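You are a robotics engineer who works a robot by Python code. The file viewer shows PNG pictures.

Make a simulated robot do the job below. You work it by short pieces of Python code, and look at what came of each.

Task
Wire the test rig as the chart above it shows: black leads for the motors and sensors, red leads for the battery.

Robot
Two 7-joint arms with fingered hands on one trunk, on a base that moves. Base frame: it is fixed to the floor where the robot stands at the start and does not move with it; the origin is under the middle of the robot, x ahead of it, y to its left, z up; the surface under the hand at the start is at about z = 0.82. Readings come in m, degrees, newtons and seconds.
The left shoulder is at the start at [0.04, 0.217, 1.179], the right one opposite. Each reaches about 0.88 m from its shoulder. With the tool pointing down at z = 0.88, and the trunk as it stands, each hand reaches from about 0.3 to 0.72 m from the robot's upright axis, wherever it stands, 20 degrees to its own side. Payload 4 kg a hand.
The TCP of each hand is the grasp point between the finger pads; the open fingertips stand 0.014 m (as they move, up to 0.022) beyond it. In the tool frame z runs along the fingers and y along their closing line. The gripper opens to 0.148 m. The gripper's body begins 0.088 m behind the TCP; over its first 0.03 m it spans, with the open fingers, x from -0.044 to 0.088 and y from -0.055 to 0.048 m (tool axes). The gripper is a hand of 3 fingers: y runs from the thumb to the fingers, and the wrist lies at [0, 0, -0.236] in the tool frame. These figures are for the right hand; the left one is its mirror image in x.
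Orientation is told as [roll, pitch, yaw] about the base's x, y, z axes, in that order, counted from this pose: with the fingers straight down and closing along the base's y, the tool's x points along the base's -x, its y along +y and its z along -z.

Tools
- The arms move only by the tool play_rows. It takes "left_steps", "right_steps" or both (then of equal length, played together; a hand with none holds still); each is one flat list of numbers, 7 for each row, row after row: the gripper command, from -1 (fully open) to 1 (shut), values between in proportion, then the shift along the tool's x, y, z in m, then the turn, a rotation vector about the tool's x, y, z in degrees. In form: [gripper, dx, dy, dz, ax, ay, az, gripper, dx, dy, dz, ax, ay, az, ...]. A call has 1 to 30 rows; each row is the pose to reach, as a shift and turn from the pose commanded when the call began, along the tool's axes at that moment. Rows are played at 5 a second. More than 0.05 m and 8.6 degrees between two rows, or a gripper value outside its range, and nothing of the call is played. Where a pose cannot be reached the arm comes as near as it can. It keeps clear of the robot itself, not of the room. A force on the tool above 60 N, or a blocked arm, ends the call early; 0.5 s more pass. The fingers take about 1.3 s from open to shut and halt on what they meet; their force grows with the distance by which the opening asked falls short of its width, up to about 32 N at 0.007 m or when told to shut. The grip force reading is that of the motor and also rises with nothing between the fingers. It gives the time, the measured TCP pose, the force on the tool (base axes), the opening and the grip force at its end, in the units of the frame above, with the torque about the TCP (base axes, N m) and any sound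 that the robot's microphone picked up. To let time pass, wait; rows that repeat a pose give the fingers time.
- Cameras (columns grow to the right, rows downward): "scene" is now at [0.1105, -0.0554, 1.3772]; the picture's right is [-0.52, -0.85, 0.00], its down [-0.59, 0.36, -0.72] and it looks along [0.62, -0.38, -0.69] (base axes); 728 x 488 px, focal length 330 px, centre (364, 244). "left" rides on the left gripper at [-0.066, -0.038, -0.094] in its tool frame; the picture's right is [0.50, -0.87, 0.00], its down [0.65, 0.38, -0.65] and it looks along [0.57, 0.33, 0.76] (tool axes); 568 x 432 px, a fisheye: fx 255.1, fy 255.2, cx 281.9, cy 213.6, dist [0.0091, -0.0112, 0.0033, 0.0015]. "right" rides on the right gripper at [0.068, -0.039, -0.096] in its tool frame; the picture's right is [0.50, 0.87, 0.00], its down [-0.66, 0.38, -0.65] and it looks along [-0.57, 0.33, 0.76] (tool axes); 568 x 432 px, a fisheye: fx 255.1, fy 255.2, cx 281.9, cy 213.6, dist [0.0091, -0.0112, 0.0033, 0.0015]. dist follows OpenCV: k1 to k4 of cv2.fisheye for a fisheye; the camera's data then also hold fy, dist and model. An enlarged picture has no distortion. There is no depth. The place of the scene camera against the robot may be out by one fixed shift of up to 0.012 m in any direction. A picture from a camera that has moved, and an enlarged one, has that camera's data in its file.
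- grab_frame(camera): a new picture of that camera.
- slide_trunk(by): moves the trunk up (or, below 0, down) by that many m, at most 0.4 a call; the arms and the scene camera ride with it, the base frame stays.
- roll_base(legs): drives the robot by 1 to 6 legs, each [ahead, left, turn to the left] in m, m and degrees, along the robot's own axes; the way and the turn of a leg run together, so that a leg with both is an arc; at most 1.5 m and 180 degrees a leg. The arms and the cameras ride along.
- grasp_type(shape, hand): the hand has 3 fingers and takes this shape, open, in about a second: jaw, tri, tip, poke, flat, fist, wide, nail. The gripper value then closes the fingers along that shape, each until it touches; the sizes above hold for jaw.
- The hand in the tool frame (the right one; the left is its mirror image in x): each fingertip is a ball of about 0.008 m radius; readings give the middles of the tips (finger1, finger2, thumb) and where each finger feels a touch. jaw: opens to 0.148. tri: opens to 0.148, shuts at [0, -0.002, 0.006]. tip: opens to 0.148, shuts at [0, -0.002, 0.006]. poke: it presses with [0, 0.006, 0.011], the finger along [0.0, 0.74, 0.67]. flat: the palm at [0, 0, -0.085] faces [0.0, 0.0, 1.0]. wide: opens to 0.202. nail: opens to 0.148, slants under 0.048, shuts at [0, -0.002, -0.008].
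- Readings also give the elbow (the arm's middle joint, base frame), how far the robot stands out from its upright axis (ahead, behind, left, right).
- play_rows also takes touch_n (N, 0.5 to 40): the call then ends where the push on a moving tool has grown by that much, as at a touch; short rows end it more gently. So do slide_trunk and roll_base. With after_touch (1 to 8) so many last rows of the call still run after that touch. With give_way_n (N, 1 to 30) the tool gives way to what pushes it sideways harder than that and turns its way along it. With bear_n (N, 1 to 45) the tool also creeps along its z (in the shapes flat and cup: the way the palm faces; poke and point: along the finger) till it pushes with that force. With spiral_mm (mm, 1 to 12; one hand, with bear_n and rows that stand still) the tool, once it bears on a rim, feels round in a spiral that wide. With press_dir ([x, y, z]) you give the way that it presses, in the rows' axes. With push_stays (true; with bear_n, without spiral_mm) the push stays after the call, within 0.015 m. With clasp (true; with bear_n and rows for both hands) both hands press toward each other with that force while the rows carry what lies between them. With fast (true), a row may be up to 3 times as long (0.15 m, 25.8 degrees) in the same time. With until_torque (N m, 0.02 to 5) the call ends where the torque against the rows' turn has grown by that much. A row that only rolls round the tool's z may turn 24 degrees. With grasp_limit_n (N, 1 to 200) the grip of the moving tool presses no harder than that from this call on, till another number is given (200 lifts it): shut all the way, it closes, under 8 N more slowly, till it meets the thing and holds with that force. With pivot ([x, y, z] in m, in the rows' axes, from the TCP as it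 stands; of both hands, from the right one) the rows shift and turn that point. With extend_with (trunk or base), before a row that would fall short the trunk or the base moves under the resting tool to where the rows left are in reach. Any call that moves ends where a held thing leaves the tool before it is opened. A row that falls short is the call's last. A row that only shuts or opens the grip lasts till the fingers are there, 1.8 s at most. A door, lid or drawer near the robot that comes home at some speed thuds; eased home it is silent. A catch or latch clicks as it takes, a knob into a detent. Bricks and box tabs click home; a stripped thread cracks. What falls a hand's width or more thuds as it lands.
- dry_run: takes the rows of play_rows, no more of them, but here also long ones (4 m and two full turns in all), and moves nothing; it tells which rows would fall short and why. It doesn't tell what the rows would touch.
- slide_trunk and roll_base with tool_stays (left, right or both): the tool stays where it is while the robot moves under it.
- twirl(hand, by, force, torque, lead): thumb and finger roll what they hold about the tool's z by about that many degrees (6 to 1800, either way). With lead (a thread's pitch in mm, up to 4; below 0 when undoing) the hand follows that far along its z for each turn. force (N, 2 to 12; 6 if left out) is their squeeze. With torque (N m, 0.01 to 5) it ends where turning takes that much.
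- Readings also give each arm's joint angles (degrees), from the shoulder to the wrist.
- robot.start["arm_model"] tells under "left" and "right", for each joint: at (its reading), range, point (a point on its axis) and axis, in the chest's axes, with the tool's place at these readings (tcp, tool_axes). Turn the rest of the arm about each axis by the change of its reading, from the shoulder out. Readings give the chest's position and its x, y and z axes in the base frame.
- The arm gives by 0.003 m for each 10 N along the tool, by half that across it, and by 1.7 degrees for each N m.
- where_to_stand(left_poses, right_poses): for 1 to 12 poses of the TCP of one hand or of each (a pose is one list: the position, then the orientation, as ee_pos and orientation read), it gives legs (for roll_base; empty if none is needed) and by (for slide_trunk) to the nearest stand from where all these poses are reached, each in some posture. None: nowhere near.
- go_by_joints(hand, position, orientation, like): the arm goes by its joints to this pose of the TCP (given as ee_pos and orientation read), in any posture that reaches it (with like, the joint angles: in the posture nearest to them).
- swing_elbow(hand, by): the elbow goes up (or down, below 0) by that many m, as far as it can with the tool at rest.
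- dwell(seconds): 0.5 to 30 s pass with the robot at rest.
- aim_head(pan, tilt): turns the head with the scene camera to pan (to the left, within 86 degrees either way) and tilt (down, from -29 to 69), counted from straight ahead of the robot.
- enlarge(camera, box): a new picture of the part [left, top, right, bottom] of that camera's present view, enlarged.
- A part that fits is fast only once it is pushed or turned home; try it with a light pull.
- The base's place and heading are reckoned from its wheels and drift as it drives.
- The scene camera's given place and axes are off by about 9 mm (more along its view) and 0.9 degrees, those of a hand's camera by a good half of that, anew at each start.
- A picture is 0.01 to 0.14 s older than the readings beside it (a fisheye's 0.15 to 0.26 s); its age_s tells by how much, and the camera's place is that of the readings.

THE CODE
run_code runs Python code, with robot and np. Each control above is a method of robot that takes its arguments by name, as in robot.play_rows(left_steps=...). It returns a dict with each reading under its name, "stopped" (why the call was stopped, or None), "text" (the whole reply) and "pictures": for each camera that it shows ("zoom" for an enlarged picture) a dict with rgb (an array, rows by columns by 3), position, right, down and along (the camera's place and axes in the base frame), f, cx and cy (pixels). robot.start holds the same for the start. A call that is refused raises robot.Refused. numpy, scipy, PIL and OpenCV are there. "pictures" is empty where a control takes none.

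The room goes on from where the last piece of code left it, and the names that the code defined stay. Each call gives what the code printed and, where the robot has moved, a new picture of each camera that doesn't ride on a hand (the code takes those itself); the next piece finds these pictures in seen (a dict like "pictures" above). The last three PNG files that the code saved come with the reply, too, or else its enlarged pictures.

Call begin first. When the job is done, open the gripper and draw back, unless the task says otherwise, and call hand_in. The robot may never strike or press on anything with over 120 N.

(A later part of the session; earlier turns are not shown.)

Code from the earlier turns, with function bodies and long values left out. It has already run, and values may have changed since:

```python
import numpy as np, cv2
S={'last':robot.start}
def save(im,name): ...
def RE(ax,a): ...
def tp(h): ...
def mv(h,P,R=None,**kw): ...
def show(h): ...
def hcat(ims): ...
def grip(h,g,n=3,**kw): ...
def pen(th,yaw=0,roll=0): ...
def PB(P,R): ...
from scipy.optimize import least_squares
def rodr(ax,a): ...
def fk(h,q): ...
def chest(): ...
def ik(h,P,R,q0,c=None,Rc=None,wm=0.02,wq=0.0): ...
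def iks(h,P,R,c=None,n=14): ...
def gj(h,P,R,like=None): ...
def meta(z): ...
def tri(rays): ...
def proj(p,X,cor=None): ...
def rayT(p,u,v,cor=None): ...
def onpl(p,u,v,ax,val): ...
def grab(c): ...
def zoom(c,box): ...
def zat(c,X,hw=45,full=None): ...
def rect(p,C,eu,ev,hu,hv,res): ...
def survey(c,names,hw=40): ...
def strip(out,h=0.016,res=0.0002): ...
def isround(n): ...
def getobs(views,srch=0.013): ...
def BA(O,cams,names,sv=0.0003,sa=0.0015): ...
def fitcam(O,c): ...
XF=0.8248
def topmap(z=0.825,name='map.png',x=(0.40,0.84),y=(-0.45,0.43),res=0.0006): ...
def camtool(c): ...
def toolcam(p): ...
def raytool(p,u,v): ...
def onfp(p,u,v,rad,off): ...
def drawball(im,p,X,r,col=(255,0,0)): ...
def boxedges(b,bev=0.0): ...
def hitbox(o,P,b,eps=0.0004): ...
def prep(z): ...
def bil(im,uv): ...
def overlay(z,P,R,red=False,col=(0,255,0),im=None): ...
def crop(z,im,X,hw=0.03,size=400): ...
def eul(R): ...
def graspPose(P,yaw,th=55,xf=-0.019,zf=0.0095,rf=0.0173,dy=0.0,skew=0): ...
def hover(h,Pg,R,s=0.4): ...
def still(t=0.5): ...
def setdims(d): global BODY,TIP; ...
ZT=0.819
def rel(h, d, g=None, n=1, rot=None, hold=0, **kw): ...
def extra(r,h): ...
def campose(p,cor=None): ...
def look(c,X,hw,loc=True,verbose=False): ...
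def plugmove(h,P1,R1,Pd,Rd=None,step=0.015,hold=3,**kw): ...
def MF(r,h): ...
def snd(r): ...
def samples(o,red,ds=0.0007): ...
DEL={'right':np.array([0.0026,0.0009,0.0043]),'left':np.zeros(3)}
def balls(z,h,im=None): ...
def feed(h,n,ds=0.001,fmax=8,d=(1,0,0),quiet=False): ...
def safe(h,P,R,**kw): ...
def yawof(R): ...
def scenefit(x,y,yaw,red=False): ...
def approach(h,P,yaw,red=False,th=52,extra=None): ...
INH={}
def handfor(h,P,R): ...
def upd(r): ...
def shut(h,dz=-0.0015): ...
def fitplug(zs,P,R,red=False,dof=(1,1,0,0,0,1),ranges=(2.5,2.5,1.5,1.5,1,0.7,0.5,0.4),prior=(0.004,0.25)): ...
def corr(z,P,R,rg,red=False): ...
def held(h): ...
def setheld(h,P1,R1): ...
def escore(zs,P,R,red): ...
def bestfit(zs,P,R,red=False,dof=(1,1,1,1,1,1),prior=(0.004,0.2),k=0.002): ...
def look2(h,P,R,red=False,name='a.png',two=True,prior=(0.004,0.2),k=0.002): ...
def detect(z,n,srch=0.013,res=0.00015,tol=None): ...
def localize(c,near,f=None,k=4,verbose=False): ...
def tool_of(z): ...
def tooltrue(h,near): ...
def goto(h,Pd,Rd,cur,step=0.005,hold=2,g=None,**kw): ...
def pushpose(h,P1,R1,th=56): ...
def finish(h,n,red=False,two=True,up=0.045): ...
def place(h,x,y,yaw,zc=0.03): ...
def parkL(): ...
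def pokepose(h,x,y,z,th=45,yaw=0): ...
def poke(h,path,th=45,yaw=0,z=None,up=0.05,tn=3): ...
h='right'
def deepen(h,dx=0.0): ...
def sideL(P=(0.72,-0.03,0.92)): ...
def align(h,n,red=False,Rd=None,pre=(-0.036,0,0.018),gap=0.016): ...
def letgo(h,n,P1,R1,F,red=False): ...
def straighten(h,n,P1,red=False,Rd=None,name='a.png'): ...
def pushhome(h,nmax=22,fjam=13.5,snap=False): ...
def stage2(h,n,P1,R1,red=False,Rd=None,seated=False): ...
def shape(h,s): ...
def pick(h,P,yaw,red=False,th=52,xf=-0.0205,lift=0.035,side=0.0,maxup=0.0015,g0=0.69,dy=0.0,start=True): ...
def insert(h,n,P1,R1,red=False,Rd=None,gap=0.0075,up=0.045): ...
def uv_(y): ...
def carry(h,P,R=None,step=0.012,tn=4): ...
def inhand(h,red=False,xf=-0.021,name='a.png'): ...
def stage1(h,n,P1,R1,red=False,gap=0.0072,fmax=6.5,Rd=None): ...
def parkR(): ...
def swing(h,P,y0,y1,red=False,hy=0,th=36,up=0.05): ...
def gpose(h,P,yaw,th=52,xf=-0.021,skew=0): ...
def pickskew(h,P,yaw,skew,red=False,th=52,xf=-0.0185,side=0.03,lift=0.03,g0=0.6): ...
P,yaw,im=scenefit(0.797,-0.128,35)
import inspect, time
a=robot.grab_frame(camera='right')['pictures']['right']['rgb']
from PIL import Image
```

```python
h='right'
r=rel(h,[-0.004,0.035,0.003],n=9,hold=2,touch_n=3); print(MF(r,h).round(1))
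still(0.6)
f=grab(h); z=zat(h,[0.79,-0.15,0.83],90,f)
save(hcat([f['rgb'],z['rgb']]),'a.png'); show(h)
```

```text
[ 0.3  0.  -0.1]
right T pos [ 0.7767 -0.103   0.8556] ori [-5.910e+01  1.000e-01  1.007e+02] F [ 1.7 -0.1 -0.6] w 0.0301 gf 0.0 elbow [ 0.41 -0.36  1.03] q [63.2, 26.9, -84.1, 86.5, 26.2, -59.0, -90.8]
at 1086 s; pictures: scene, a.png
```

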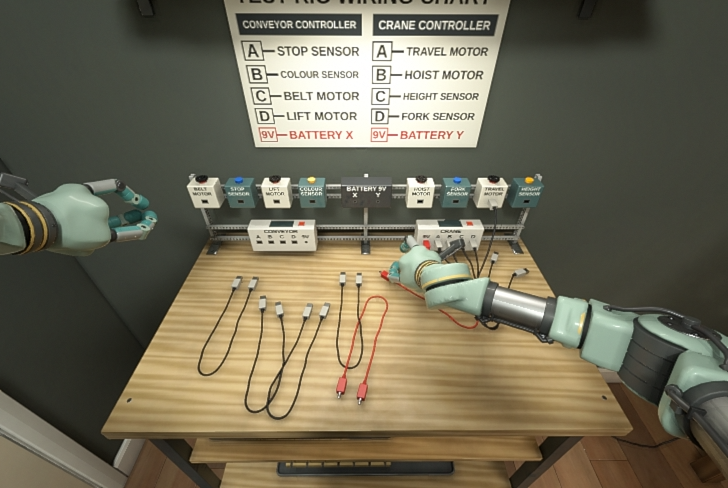

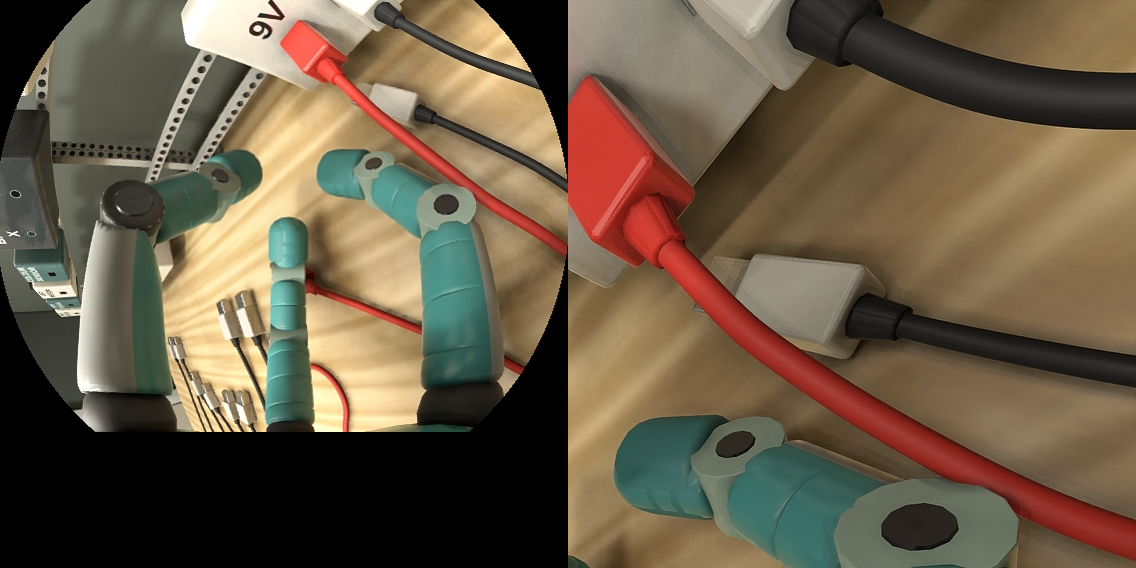

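```python
r=rel(h,[-0.005,0.005,0.06],n=6,hold=1,touch_n=3); print(MF(r,h).round(1))
parkR(); still(0.5)
im=topmap(y=(-0.45,0.08),x=(0.50,0.86),res=0.0004)
```

```text
[ 0.2 -1.2  0.2]
at 1093 s; pictures: scene, map.png
```

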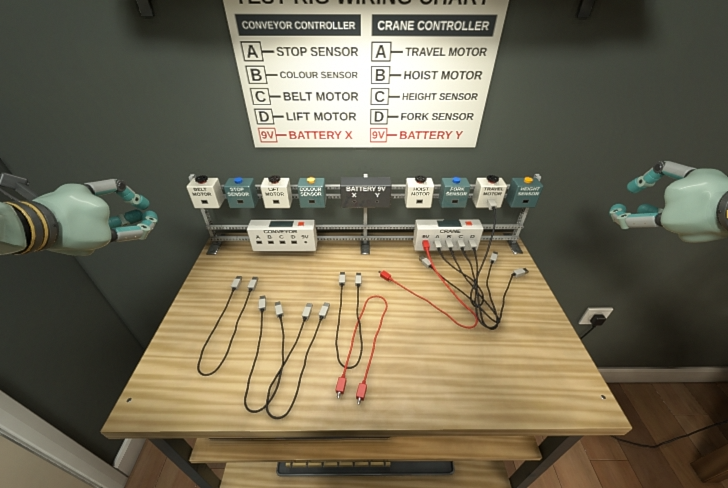

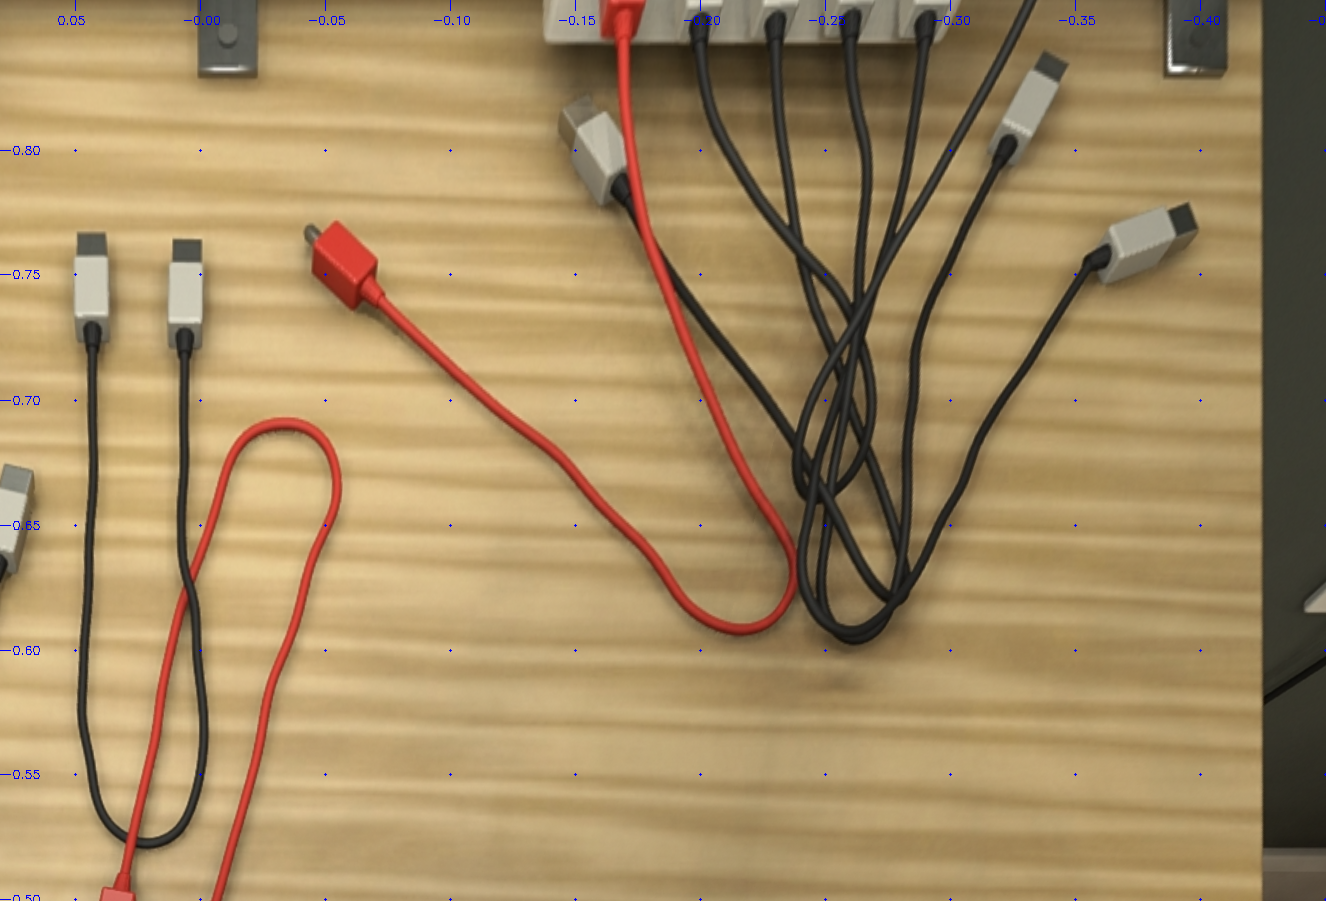

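```python
import types
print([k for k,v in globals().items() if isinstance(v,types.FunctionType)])
print({k:v for k,v in S['last'].items() if k.startswith('left')})
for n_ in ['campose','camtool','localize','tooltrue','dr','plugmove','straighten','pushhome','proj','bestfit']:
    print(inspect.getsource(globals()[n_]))
print(chest(), DEL)
```

```text
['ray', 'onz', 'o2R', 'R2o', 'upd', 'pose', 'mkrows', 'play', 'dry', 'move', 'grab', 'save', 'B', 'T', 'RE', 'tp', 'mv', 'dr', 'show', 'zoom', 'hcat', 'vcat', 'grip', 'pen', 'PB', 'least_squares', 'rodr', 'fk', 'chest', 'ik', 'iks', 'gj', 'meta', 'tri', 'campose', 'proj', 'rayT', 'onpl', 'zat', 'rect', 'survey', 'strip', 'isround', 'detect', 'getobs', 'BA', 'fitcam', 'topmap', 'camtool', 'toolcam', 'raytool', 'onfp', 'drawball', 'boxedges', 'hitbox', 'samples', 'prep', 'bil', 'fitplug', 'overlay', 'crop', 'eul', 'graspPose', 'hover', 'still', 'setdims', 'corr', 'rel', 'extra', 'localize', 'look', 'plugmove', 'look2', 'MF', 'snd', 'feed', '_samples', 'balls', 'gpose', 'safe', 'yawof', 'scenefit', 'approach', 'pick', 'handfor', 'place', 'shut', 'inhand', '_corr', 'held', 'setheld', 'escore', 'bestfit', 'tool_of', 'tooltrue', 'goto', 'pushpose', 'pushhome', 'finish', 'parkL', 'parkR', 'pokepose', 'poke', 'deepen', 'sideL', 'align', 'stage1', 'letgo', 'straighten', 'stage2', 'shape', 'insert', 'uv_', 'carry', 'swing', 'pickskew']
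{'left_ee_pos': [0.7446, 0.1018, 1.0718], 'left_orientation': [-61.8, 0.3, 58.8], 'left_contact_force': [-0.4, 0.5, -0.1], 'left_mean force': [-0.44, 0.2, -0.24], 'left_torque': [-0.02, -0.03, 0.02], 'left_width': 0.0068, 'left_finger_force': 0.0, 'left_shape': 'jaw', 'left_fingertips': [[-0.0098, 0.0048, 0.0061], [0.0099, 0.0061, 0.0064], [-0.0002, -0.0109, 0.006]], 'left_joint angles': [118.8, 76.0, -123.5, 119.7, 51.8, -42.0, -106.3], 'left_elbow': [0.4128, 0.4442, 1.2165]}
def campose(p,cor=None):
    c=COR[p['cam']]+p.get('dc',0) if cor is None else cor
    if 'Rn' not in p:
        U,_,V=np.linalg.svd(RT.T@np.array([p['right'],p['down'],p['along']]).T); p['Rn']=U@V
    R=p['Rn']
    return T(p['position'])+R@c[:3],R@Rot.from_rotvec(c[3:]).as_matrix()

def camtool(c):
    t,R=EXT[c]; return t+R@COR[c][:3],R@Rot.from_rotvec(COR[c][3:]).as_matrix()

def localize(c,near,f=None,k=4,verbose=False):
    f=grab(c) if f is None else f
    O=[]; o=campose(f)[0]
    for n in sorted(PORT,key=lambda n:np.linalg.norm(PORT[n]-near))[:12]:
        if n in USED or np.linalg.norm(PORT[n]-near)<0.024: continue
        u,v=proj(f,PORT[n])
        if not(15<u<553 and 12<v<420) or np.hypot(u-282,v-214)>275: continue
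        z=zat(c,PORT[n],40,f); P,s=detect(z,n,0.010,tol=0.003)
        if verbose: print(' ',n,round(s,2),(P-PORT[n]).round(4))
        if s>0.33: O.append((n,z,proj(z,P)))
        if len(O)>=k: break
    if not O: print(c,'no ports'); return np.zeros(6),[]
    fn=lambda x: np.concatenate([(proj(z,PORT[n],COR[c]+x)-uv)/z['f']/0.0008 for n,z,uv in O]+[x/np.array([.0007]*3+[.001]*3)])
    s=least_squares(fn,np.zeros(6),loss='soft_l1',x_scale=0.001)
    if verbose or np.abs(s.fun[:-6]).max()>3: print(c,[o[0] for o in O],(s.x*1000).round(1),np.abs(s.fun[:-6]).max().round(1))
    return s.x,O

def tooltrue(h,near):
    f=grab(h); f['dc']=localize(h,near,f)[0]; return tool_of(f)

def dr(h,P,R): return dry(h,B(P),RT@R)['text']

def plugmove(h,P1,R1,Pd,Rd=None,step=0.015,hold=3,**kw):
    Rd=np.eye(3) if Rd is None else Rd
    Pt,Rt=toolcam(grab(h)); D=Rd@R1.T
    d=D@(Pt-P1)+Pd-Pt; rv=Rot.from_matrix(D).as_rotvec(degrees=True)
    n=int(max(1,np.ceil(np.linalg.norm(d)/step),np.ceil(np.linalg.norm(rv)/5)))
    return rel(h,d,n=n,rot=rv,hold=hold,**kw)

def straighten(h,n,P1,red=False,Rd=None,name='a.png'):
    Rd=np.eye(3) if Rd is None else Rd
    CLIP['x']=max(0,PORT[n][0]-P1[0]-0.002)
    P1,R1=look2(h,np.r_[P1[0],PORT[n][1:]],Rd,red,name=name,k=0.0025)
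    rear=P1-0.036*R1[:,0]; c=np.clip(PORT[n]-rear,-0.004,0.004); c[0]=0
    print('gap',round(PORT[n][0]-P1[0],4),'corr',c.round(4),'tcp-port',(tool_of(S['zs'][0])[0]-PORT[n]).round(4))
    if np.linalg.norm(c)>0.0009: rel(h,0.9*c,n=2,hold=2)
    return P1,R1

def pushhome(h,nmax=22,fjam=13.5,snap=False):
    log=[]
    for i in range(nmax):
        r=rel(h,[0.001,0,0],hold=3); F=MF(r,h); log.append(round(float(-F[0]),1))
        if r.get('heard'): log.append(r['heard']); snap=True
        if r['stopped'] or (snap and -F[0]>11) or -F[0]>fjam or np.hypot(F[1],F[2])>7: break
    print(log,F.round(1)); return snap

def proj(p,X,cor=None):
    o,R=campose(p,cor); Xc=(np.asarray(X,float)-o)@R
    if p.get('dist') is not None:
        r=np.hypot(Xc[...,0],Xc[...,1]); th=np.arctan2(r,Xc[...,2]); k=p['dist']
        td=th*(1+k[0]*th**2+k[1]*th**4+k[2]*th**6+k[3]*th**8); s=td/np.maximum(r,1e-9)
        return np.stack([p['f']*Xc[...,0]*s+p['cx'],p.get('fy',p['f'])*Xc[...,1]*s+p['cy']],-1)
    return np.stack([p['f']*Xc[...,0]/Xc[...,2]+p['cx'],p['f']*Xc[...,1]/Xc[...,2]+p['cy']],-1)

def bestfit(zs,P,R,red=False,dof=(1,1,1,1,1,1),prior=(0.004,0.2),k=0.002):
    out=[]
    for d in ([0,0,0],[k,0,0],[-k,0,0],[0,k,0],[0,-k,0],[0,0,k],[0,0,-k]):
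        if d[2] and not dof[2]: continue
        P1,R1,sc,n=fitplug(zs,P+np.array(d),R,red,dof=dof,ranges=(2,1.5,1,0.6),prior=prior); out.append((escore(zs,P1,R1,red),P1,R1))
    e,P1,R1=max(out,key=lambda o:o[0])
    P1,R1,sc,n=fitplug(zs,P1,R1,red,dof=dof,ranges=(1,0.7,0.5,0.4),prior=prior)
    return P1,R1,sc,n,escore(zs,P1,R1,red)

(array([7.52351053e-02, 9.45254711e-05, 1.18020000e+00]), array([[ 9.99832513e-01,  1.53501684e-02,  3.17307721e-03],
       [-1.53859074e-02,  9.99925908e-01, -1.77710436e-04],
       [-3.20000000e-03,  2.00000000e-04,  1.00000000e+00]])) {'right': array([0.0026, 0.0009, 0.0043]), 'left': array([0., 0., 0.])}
at 1093 s; pictures: none, as the robot has not moved
```

```python
grip('left',0.6,4); still(0.6)
ims=[]
for hh in ('left','right'):
    f=grab(hh); Pt,Rt=toolcam(f); z=zat(hh,Pt+Rt@np.array([0,-0.002,0.004]),75,f); ims.append(balls(z,hh))
    print(hh,S['last'][hh+'_fingertips'], (Rt.T@(Pt-tp(hh)[0])).round(4))
save(cv2.resize(hcat(ims),None,fx=1.4,fy=1.4),'a.png')
```

```text
left [[-0.0201, 0.0118, 0.0059], [0.0204, 0.0106, 0.0054], [0.0001, -0.0226, 0.0059]] [-0.0006  0.0006  0.0013]
right [[0.0196, 0.0107, 0.0048], [-0.0191, 0.0121, 0.0051], [0.0006, -0.0233, 0.0063]] [0.0001 0.001  0.0022]
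at 1095 s; pictures: scene, a.png
```

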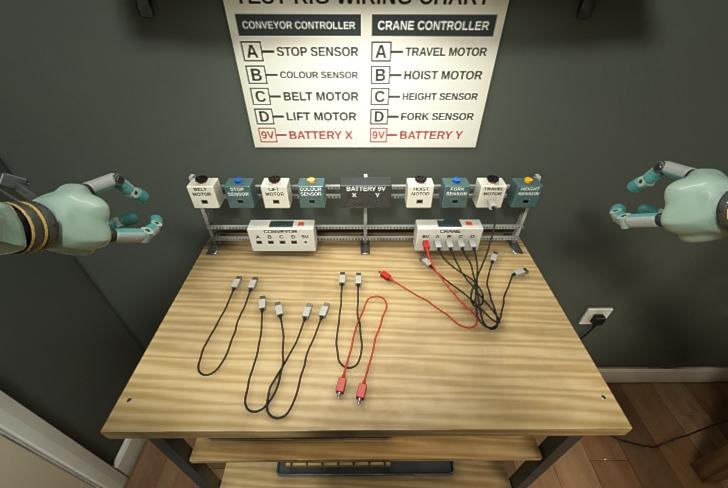

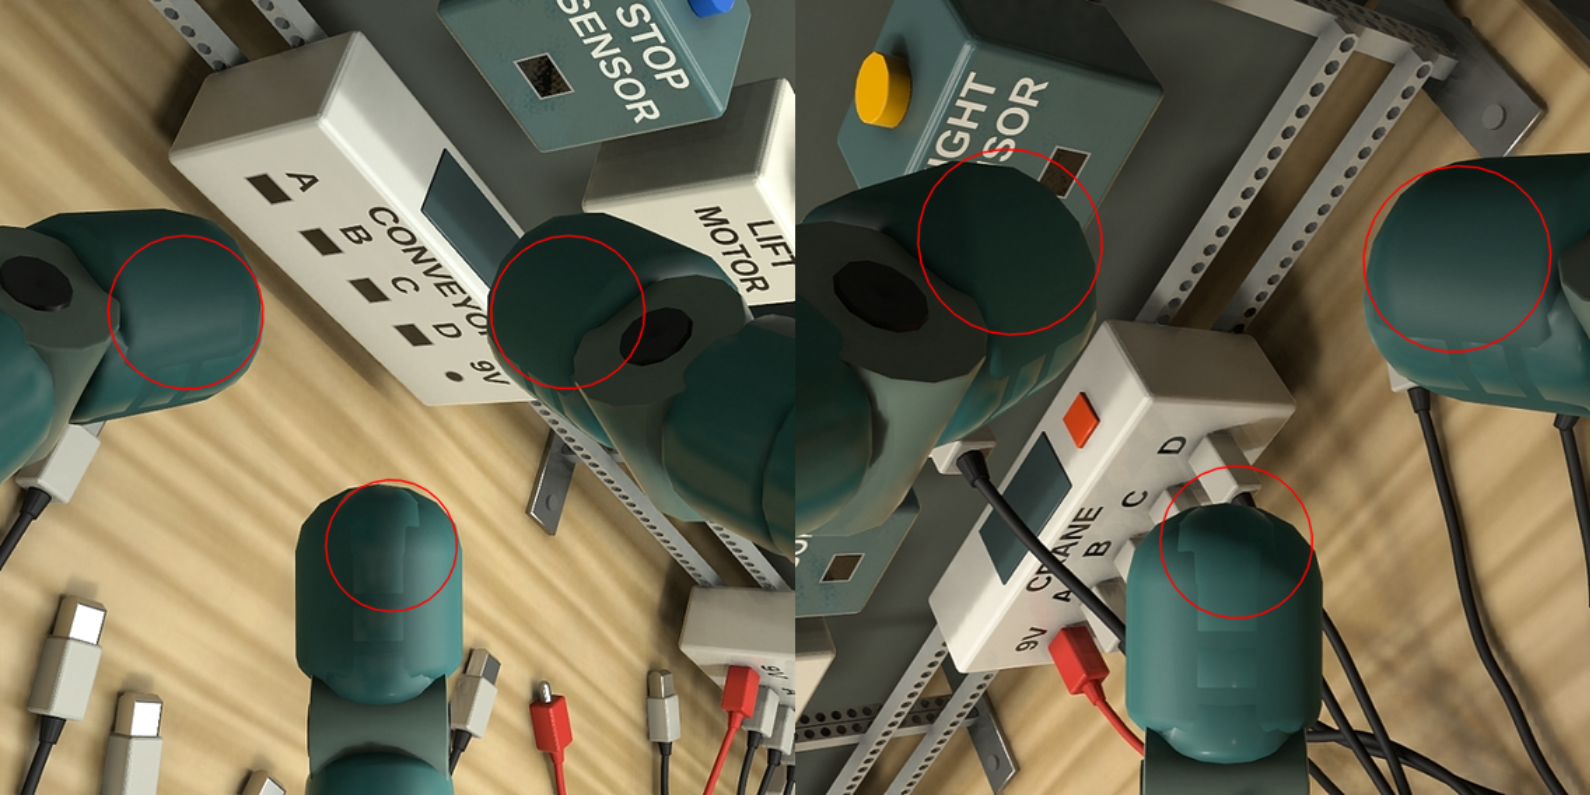

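```python
fl=grab('left'); fr=grab('right')
a=cv2.resize(fr['rgb'][100:432,60:540],None,fx=2.5,fy=2.5,interpolation=cv2.INTER_CUBIC)
b=cv2.resize(fl['rgb'][100:432,28:508],None,fx=2.5,fy=2.5,interpolation=cv2.INTER_CUBIC)
g_=lambda x:(255*(x/255.)**0.6).astype(np.uint8)
save(g_(a),'a.png'); save(g_(b),'b.png')
```

```text
at 1095 s; pictures: a.png, b.png
```

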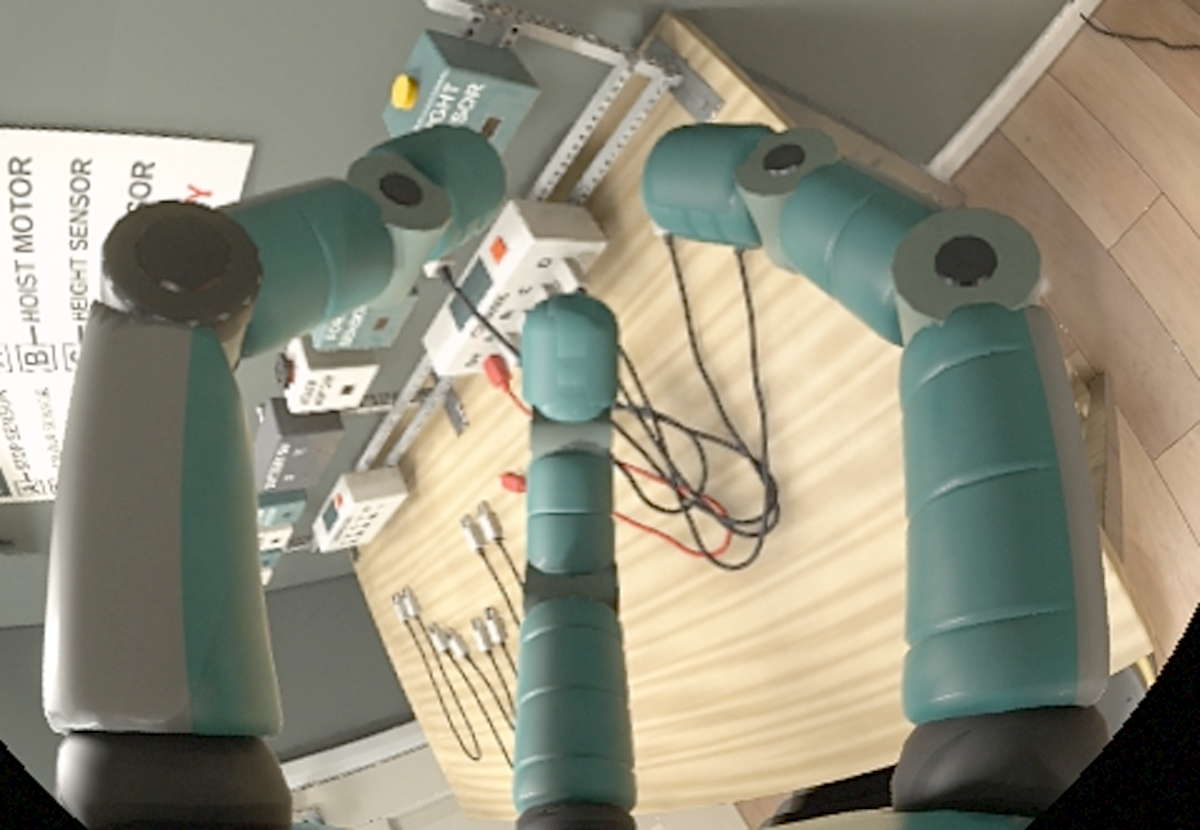

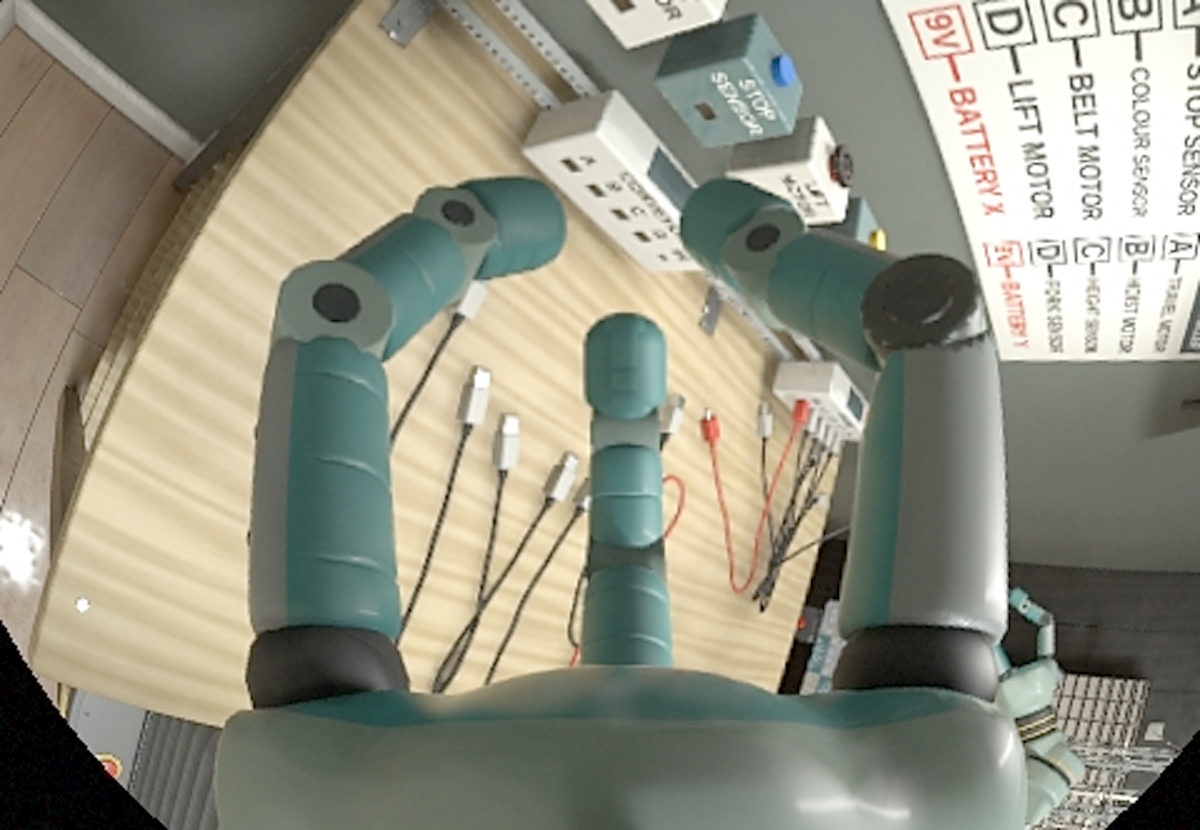

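```python
FE=[((784,158),(457,211),'f'),((966,260),(336,302),'f'),((400,188),(762,237),'t'),((183,250),(921,296),'t'),((570,294),(625,313),0),((570,420),(625,417),1),((985,472),(338,463),'f')]
Xs=[];Ls=[]
for a_,b_,k in FE:
    o,d=raytool(fr,60+a_[0]/2.5,100+a_[1]/2.5); o=o-DEL['right']
    if k in('f','t'):
        rad=np.array([0.866,0.5,0]) if k=='f' else np.array([0,-1.,0]); n=np.cross(rad,[0,0,1]); n*=np.sign(n@o); X=o+d*(0.0105-n@o)/(n@d)
    else:
        X=o+d*((np.array([-0.0191,0.0121,0.005]) if k==0 else np.array([-0.028,0.016,-0.008]))-o)@d if False else o+d*(((np.array([-0.0191,0.0121,0.005]) if k==0 else np.array([-0.026,0.015,-0.01]))-o)@d)
    Xs.append(X); Ls.append(raytool(fl,28+b_[0]/2.5,100+b_[1]/2.5))
M=np.array([-1,1,1])
def f_(x):
    out=[]
    for X,(o,d) in zip(Xs,Ls):
        v=X*M+x-o; out.append(v-d*(v@d))
    return np.concatenate(out)*1000
s=least_squares(f_,np.zeros(3),x_scale=0.001,loss='soft_l1'); print(s.x.round(4),s.fun.reshape(-1,3).round(1)); print(np.round(Xs,4))
DEL['left']=s.x.copy()
shape('left','poke'); still(0.6); print(S['last']['left_fingertips'])
f=grab('left'); save(hcat([balls(f,'left'),zat('scene',tp('left')[0]-[0.03,0,0],80)['rgb']]),'a.png')
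```

```text
[-0.0024  0.0001  0.0029] [[ 0.1 -0.1  0. ]
 [-0.5  0.3 -0.1]
 [ 0.2 -0.1 -0.1]
 [-0.2  0.1  0.3]
 [-0.1  0.   0. ]
 [ 0.4  0.1 -0.5]
 [ 0.1 -0.3  0.4]]
[[ 0.0376  0.0096 -0.0179]
 [ 0.0482  0.0157 -0.0474]
 [ 0.0105 -0.0335 -0.0237]
 [ 0.0105 -0.052  -0.0482]
 [-0.0175  0.0094  0.0075]
 [-0.0294  0.0162 -0.0146]
 [ 0.041   0.0115 -0.0695]]
[[-0.0165, 0.0084, -0.0322], [0.017, 0.0086, -0.0327], [0.0, -0.0005, 0.0065]]
at 1098 s; pictures: scene, a.png
```

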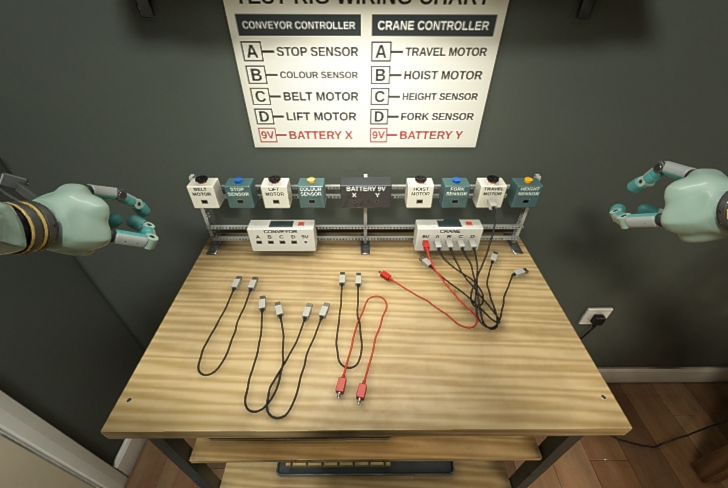

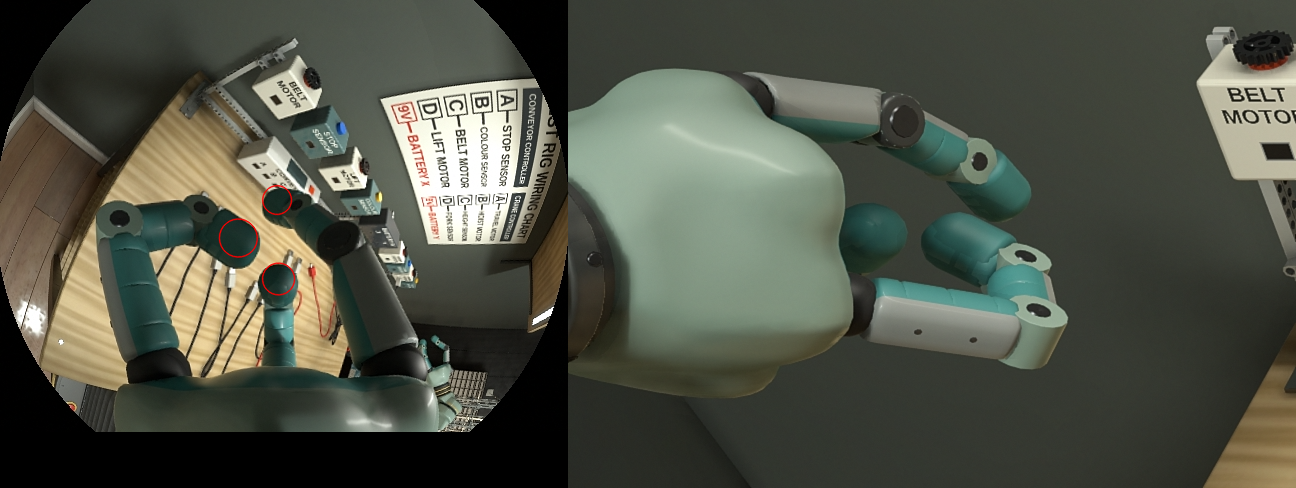

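```python
DELT={'left':DEL['left'].copy(),'right':DEL['right'].copy()}; DEL['left'][0]=-0.0007
shape('left','jaw'); grip('left',0.9,3)
h='right'
P,yaw,img=scenefit(0.804,-0.154,30)
def tips(h):
    Pt,Rt=toolcam(grab(h)); return np.array([Pt+Rt@(np.array(t_)+DELT[h]*[0.6,1,1]) for t_ in S['last'][h+'_fingertips']])
grip(h,0.05,6); print(S['last']['right_fingertips'])
Rk=pen(62,12,6); t1=np.array(S['last']['right_fingertips'][0])+DELT[h]*[0.6,1,1]
P0=np.array([0.778,-0.118,0.846])-Rk@t1; print(P0)
safe(h,[P0[0]-0.02,P0[1],1.0],Rk); safe(h,P0+[-0.01,0,0.04],Rk,step=0.02); 
r=mv(h,P0,Rk,step=0.005,touch_n=3); still(0.6); print(tips(h).round(4),MF(S['last'],h).round(1))
z=look(h,P-uv_(yaw).tolist().__add__([0]) if False else P-np.r_[uv_(yaw),0]*0.008,70,loc=False)
P1,R1,sc,n=fitplug([z],P,RE('z',yaw),False,ranges=(2.5,2,1.5,1,.7,.5,.4)); print(P1.round(4),eul(R1),sc,n)
save(hcat([grab(h)['rgb'],overlay(z,P1,R1,False),img]),'a.png'); show(h)
```

```text
scene [ 0.8062 -0.1545  0.825 ] [ 0.  0. 33.] 0.96 263
[[0.0368, 0.0215, 0.0055], [-0.0366, 0.0216, 0.0058], [0.0005, -0.0429, 0.0061]]
[ 0.77242058 -0.08278901  0.87425501]
[[ 0.7791 -0.1198  0.8487]
 [ 0.7646 -0.0483  0.8564]
 [ 0.8031 -0.0843  0.9089]] [ 0.2  0.2 -0. ]
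[ 0.8075 -0.1543  0.825 ] [ 0.   0.  32.6] 0.5454545454545454 264
right T pos [ 0.7731 -0.0845  0.8743] ori [-62.   -6.2 101.8] F [-0.4  0.7  0.1] w 0.0702 gf 0.1 elbow [ 0.4  -0.36  1.03] q [60.0, 27.0, -79.6, 88.2, 22.1, -55.6, -88.9]
at 1114 s; pictures: scene, a.png
```

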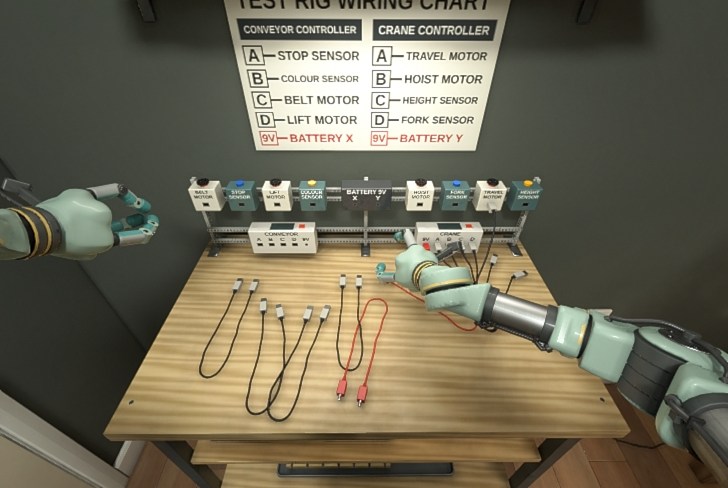

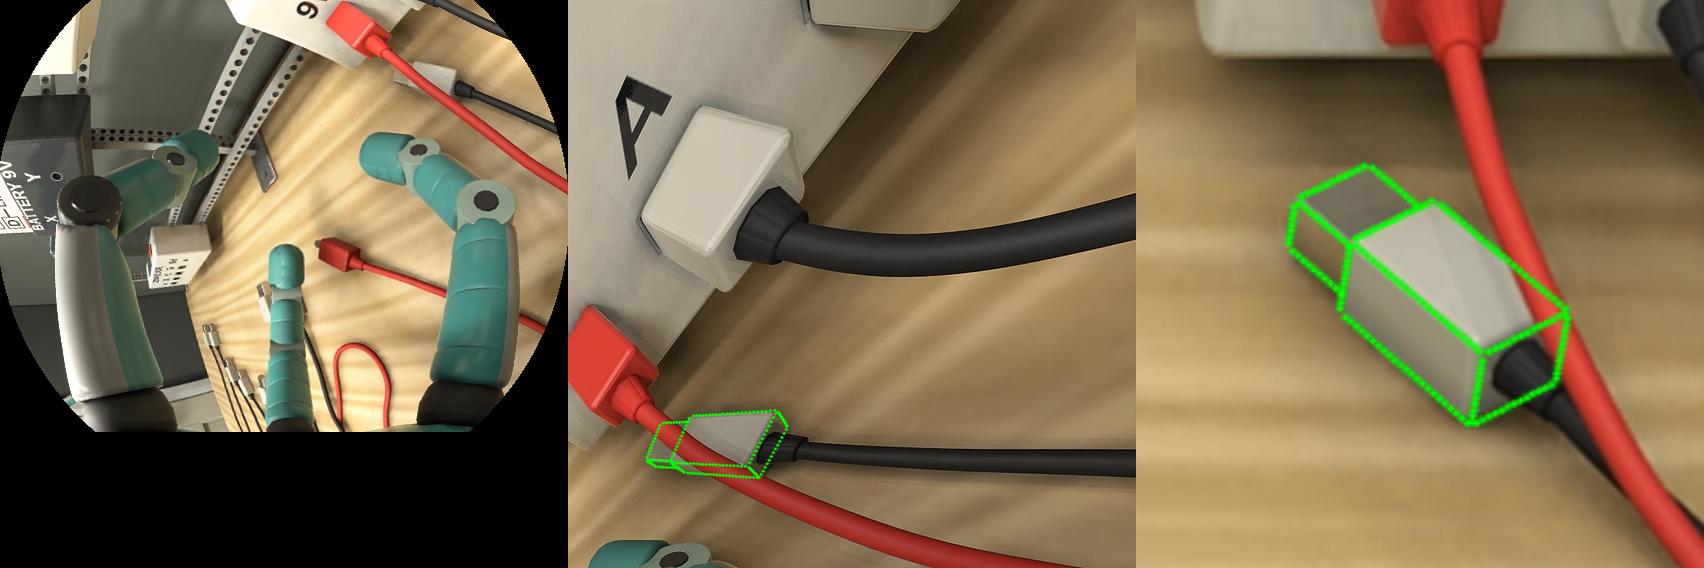

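```python
r=rel(h,[0.002,-0.03,-0.005],n=8,touch_n=3); print(MF(r,h).round(1)); f1=grab(h)['rgb']
if not r['stopped']:
    r=rel(h,[0.003,-0.036,0],n=12,touch_n=3); still(0.5); print(MF(S['last'],h).round(1))
print(tips(h).round(4),S['last'].get('right_touch'))
f=grab(h); z=zat(h,[0.79,-0.17,0.83],80,f)
save(hcat([f1,f['rgb'],z['rgb']]),'a.png')
```

```text
[0.1 0.1 1.2]
[-0.5  0.7 -0.4]
[[ 0.7835 -0.1851  0.8428]
 [ 0.7684 -0.1142  0.851 ]
 [ 0.8069 -0.1501  0.9035]] None
at 1119 s; pictures: scene, a.png
```

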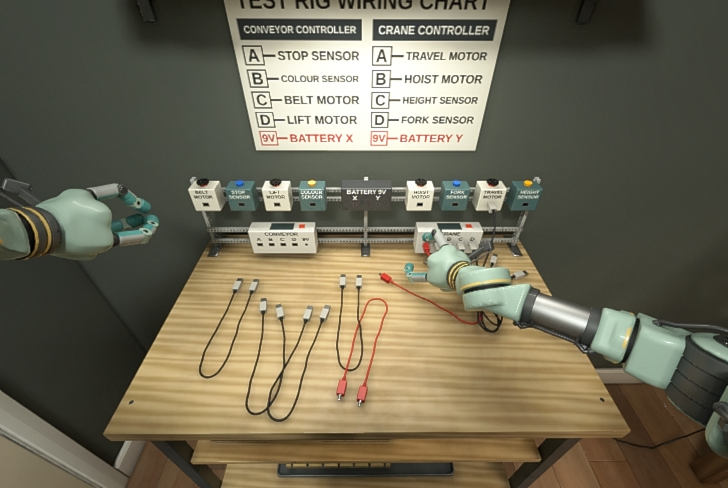

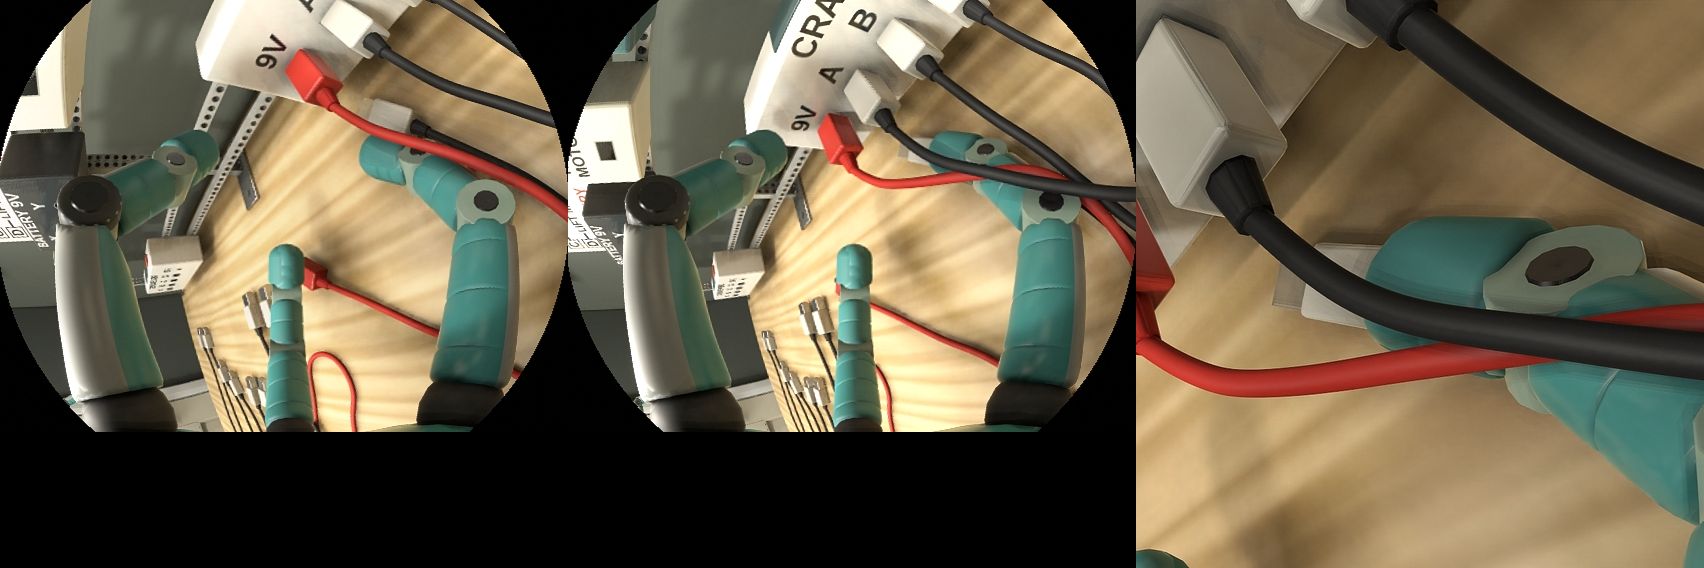

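```python
z=zat(h,[0.80,-0.16,0.825],45)
P2,R2,sc,n,e=bestfit([z],P1,R1,False,dof=(1,1,0,0,0,1),k=0.005,prior=(0.01,0.3)); print(P2.round(4),eul(R2),sc,n,e)
save(hcat([overlay(z,P1,R1,False,col=(255,0,0),im=overlay(z,P2,R2,False)),zat('left',[0.79,-0.17,0.83],25)['rgb']]),'a.png')
```

```text
[ 0.8034 -0.1555  0.825 ] [ 0.   0.  29.3] 0.8469387755102041 98 2.7942023
at 1119 s; pictures: a.png
```

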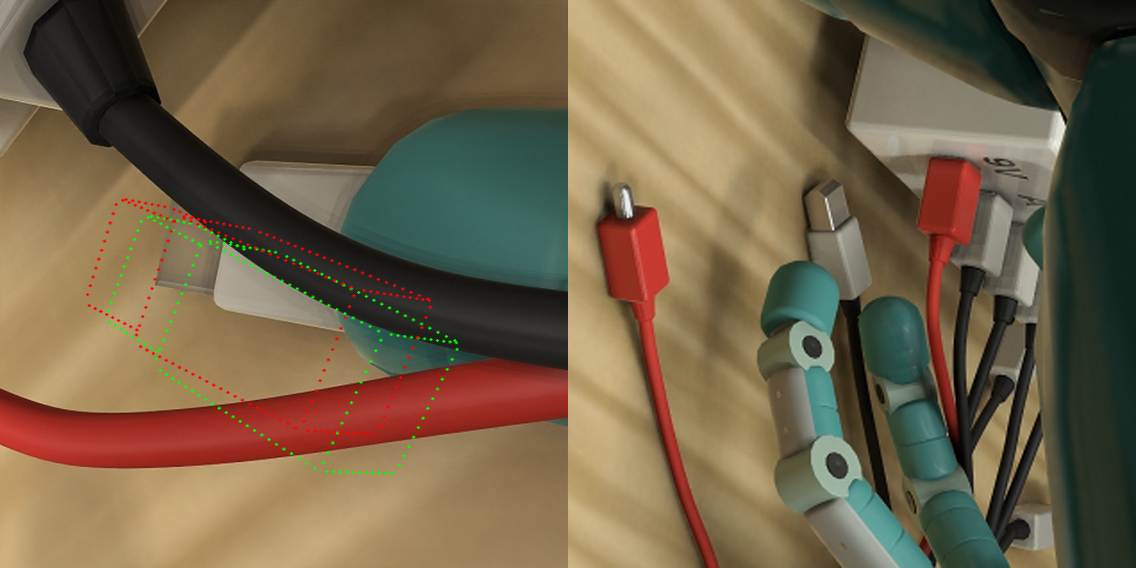

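```python
def ray_on(z,u,v,zz):
    o,d=rayT(z,u,v); return o+d*(zz-o[2])/d[2]
print(ray_on(z,214,307,0.831).round(4),ray_on(z,245,162,0.831).round(4))
c=(ray_on(z,214,307,0.831)+ray_on(z,245,162,0.831))/2; c[2]=0.825
zl=zat('left',[0.79,-0.17,0.83],25)
P2,R2,sc,n,e=bestfit([z,zl],c,RE('z',42),False,dof=(1,1,0,0,0,1),k=0.002,prior=(0.01,0.3)); print(P2.round(4),eul(R2),sc,n,e)
print('rear',(P2-0.024*R2[:,0]).round(4),'boot end',(P2-0.036*R2[:,0]).round(4))
save(hcat([overlay(z,P2,R2,False),overlay(zl,P2,R2,False)]),'a.png')
```

```text
[ 0.7999 -0.1593  0.831 ] [ 0.8093 -0.1694  0.831 ]
[ 0.8051 -0.164   0.825 ] [ 0.   0.  45.3] 0.6145552560646901 371 4.1183996
rear [ 0.7882 -0.1811  0.825 ] boot end [ 0.7798 -0.1897  0.825 ]
at 1119 s; pictures: a.png
```

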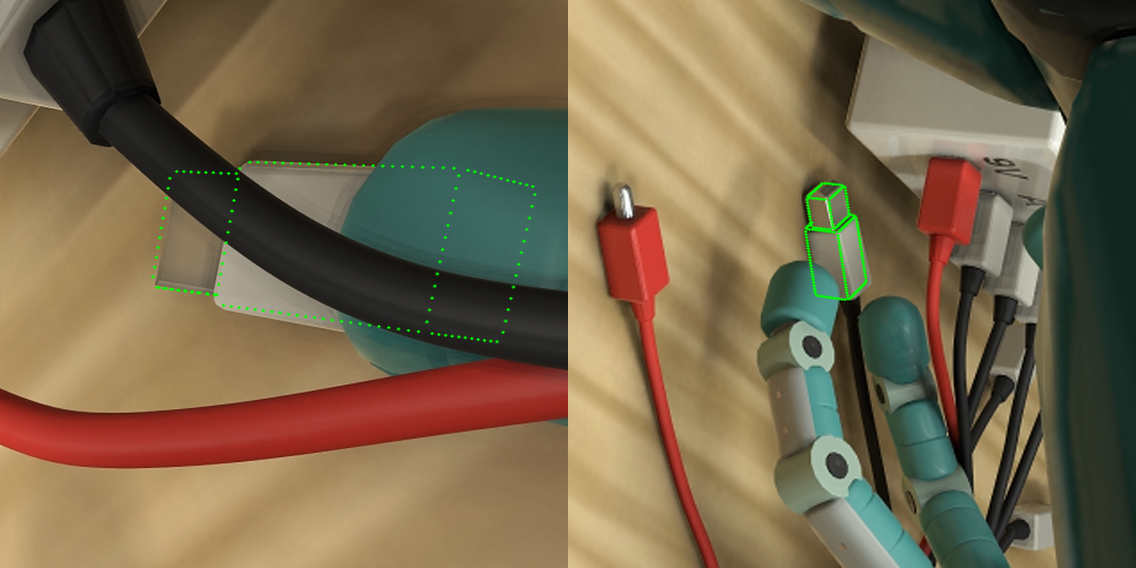

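```python
zs_=zat('scene',[XF,0.19,0.92],70)
im,X=rect(zs_,[XF,0.19,0.92],[0,-1,0],[0,0,-1],0.12,0.10,0.0003); im=np.ascontiguousarray(im)
for zz in np.arange(0.83,1.02,0.01):
    v=int((1.02-zz)/0.0003); cv2.line(im,(0,v),(800,v),(255,0,0),1) if round(zz*100)%2==0 else cv2.line(im,(0,v),(60,v),(255,0,0),1); cv2.putText(im,'%.2f'%zz,(2,v-2),0,0.4,(255,255,0),1)
save(im,'a.png')
save(zat('left',[0.72,-0.2,0.85],70)['rgb'],'b.png')
```

```text
at 1119 s; pictures: a.png, b.png
```

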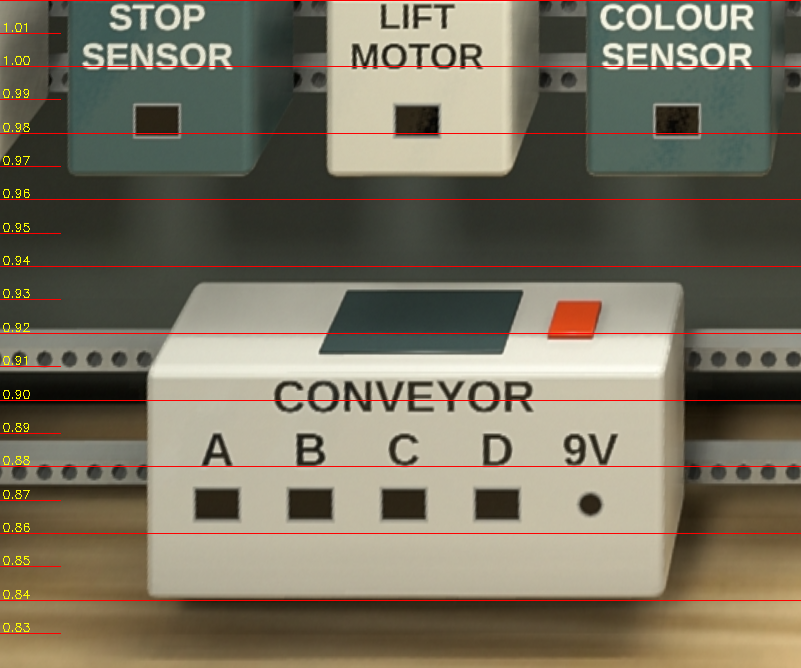

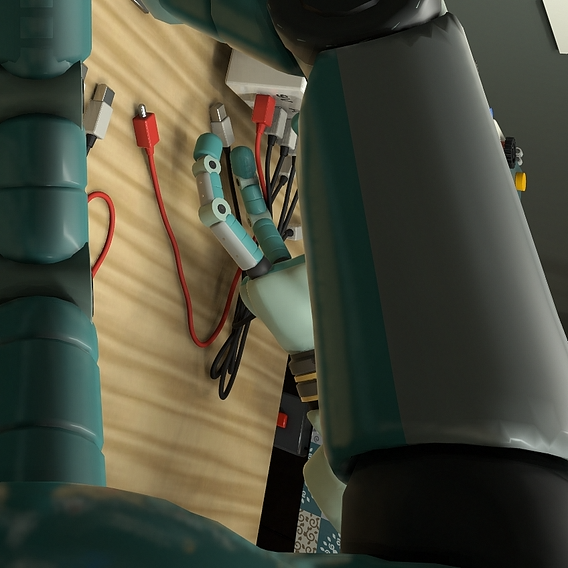

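```python
r=rel(h,[0.004,-0.011,0.0],n=4,touch_n=3); still(0.5); print(MF(S['last'],h).round(1)); print(tips(h).round(4))
z=zat(h,[0.80,-0.17,0.825],55); zl=zat('left',[0.79,-0.17,0.83],25)
P3,R3,sc,n,e=bestfit([z,zl],P2,R2,False,dof=(1,1,0,0,0,1),k=0.003,prior=(0.01,0.3)); print(P3.round(4),eul(R3),sc,n,e)
print('rear',(P3-0.024*R3[:,0]).round(4),'boot end',(P3-0.036*R3[:,0]).round(4))
save(hcat([overlay(z,P3,R3,False),overlay(zl,P3,R3,False)]),'a.png')
```

```text
[ 0.3  1.4 -0.3]
[[ 0.7882 -0.1971  0.8419]
 [ 0.7731 -0.1262  0.8502]
 [ 0.8115 -0.1622  0.9028]]
[ 0.8012 -0.1629  0.825 ] [ 0.   0.  44.4] 0.6938775510204082 294 3.2292862
rear [ 0.784  -0.1797  0.825 ] boot end [ 0.7754 -0.1881  0.825 ]
at 1121 s; pictures: scene, a.png
```

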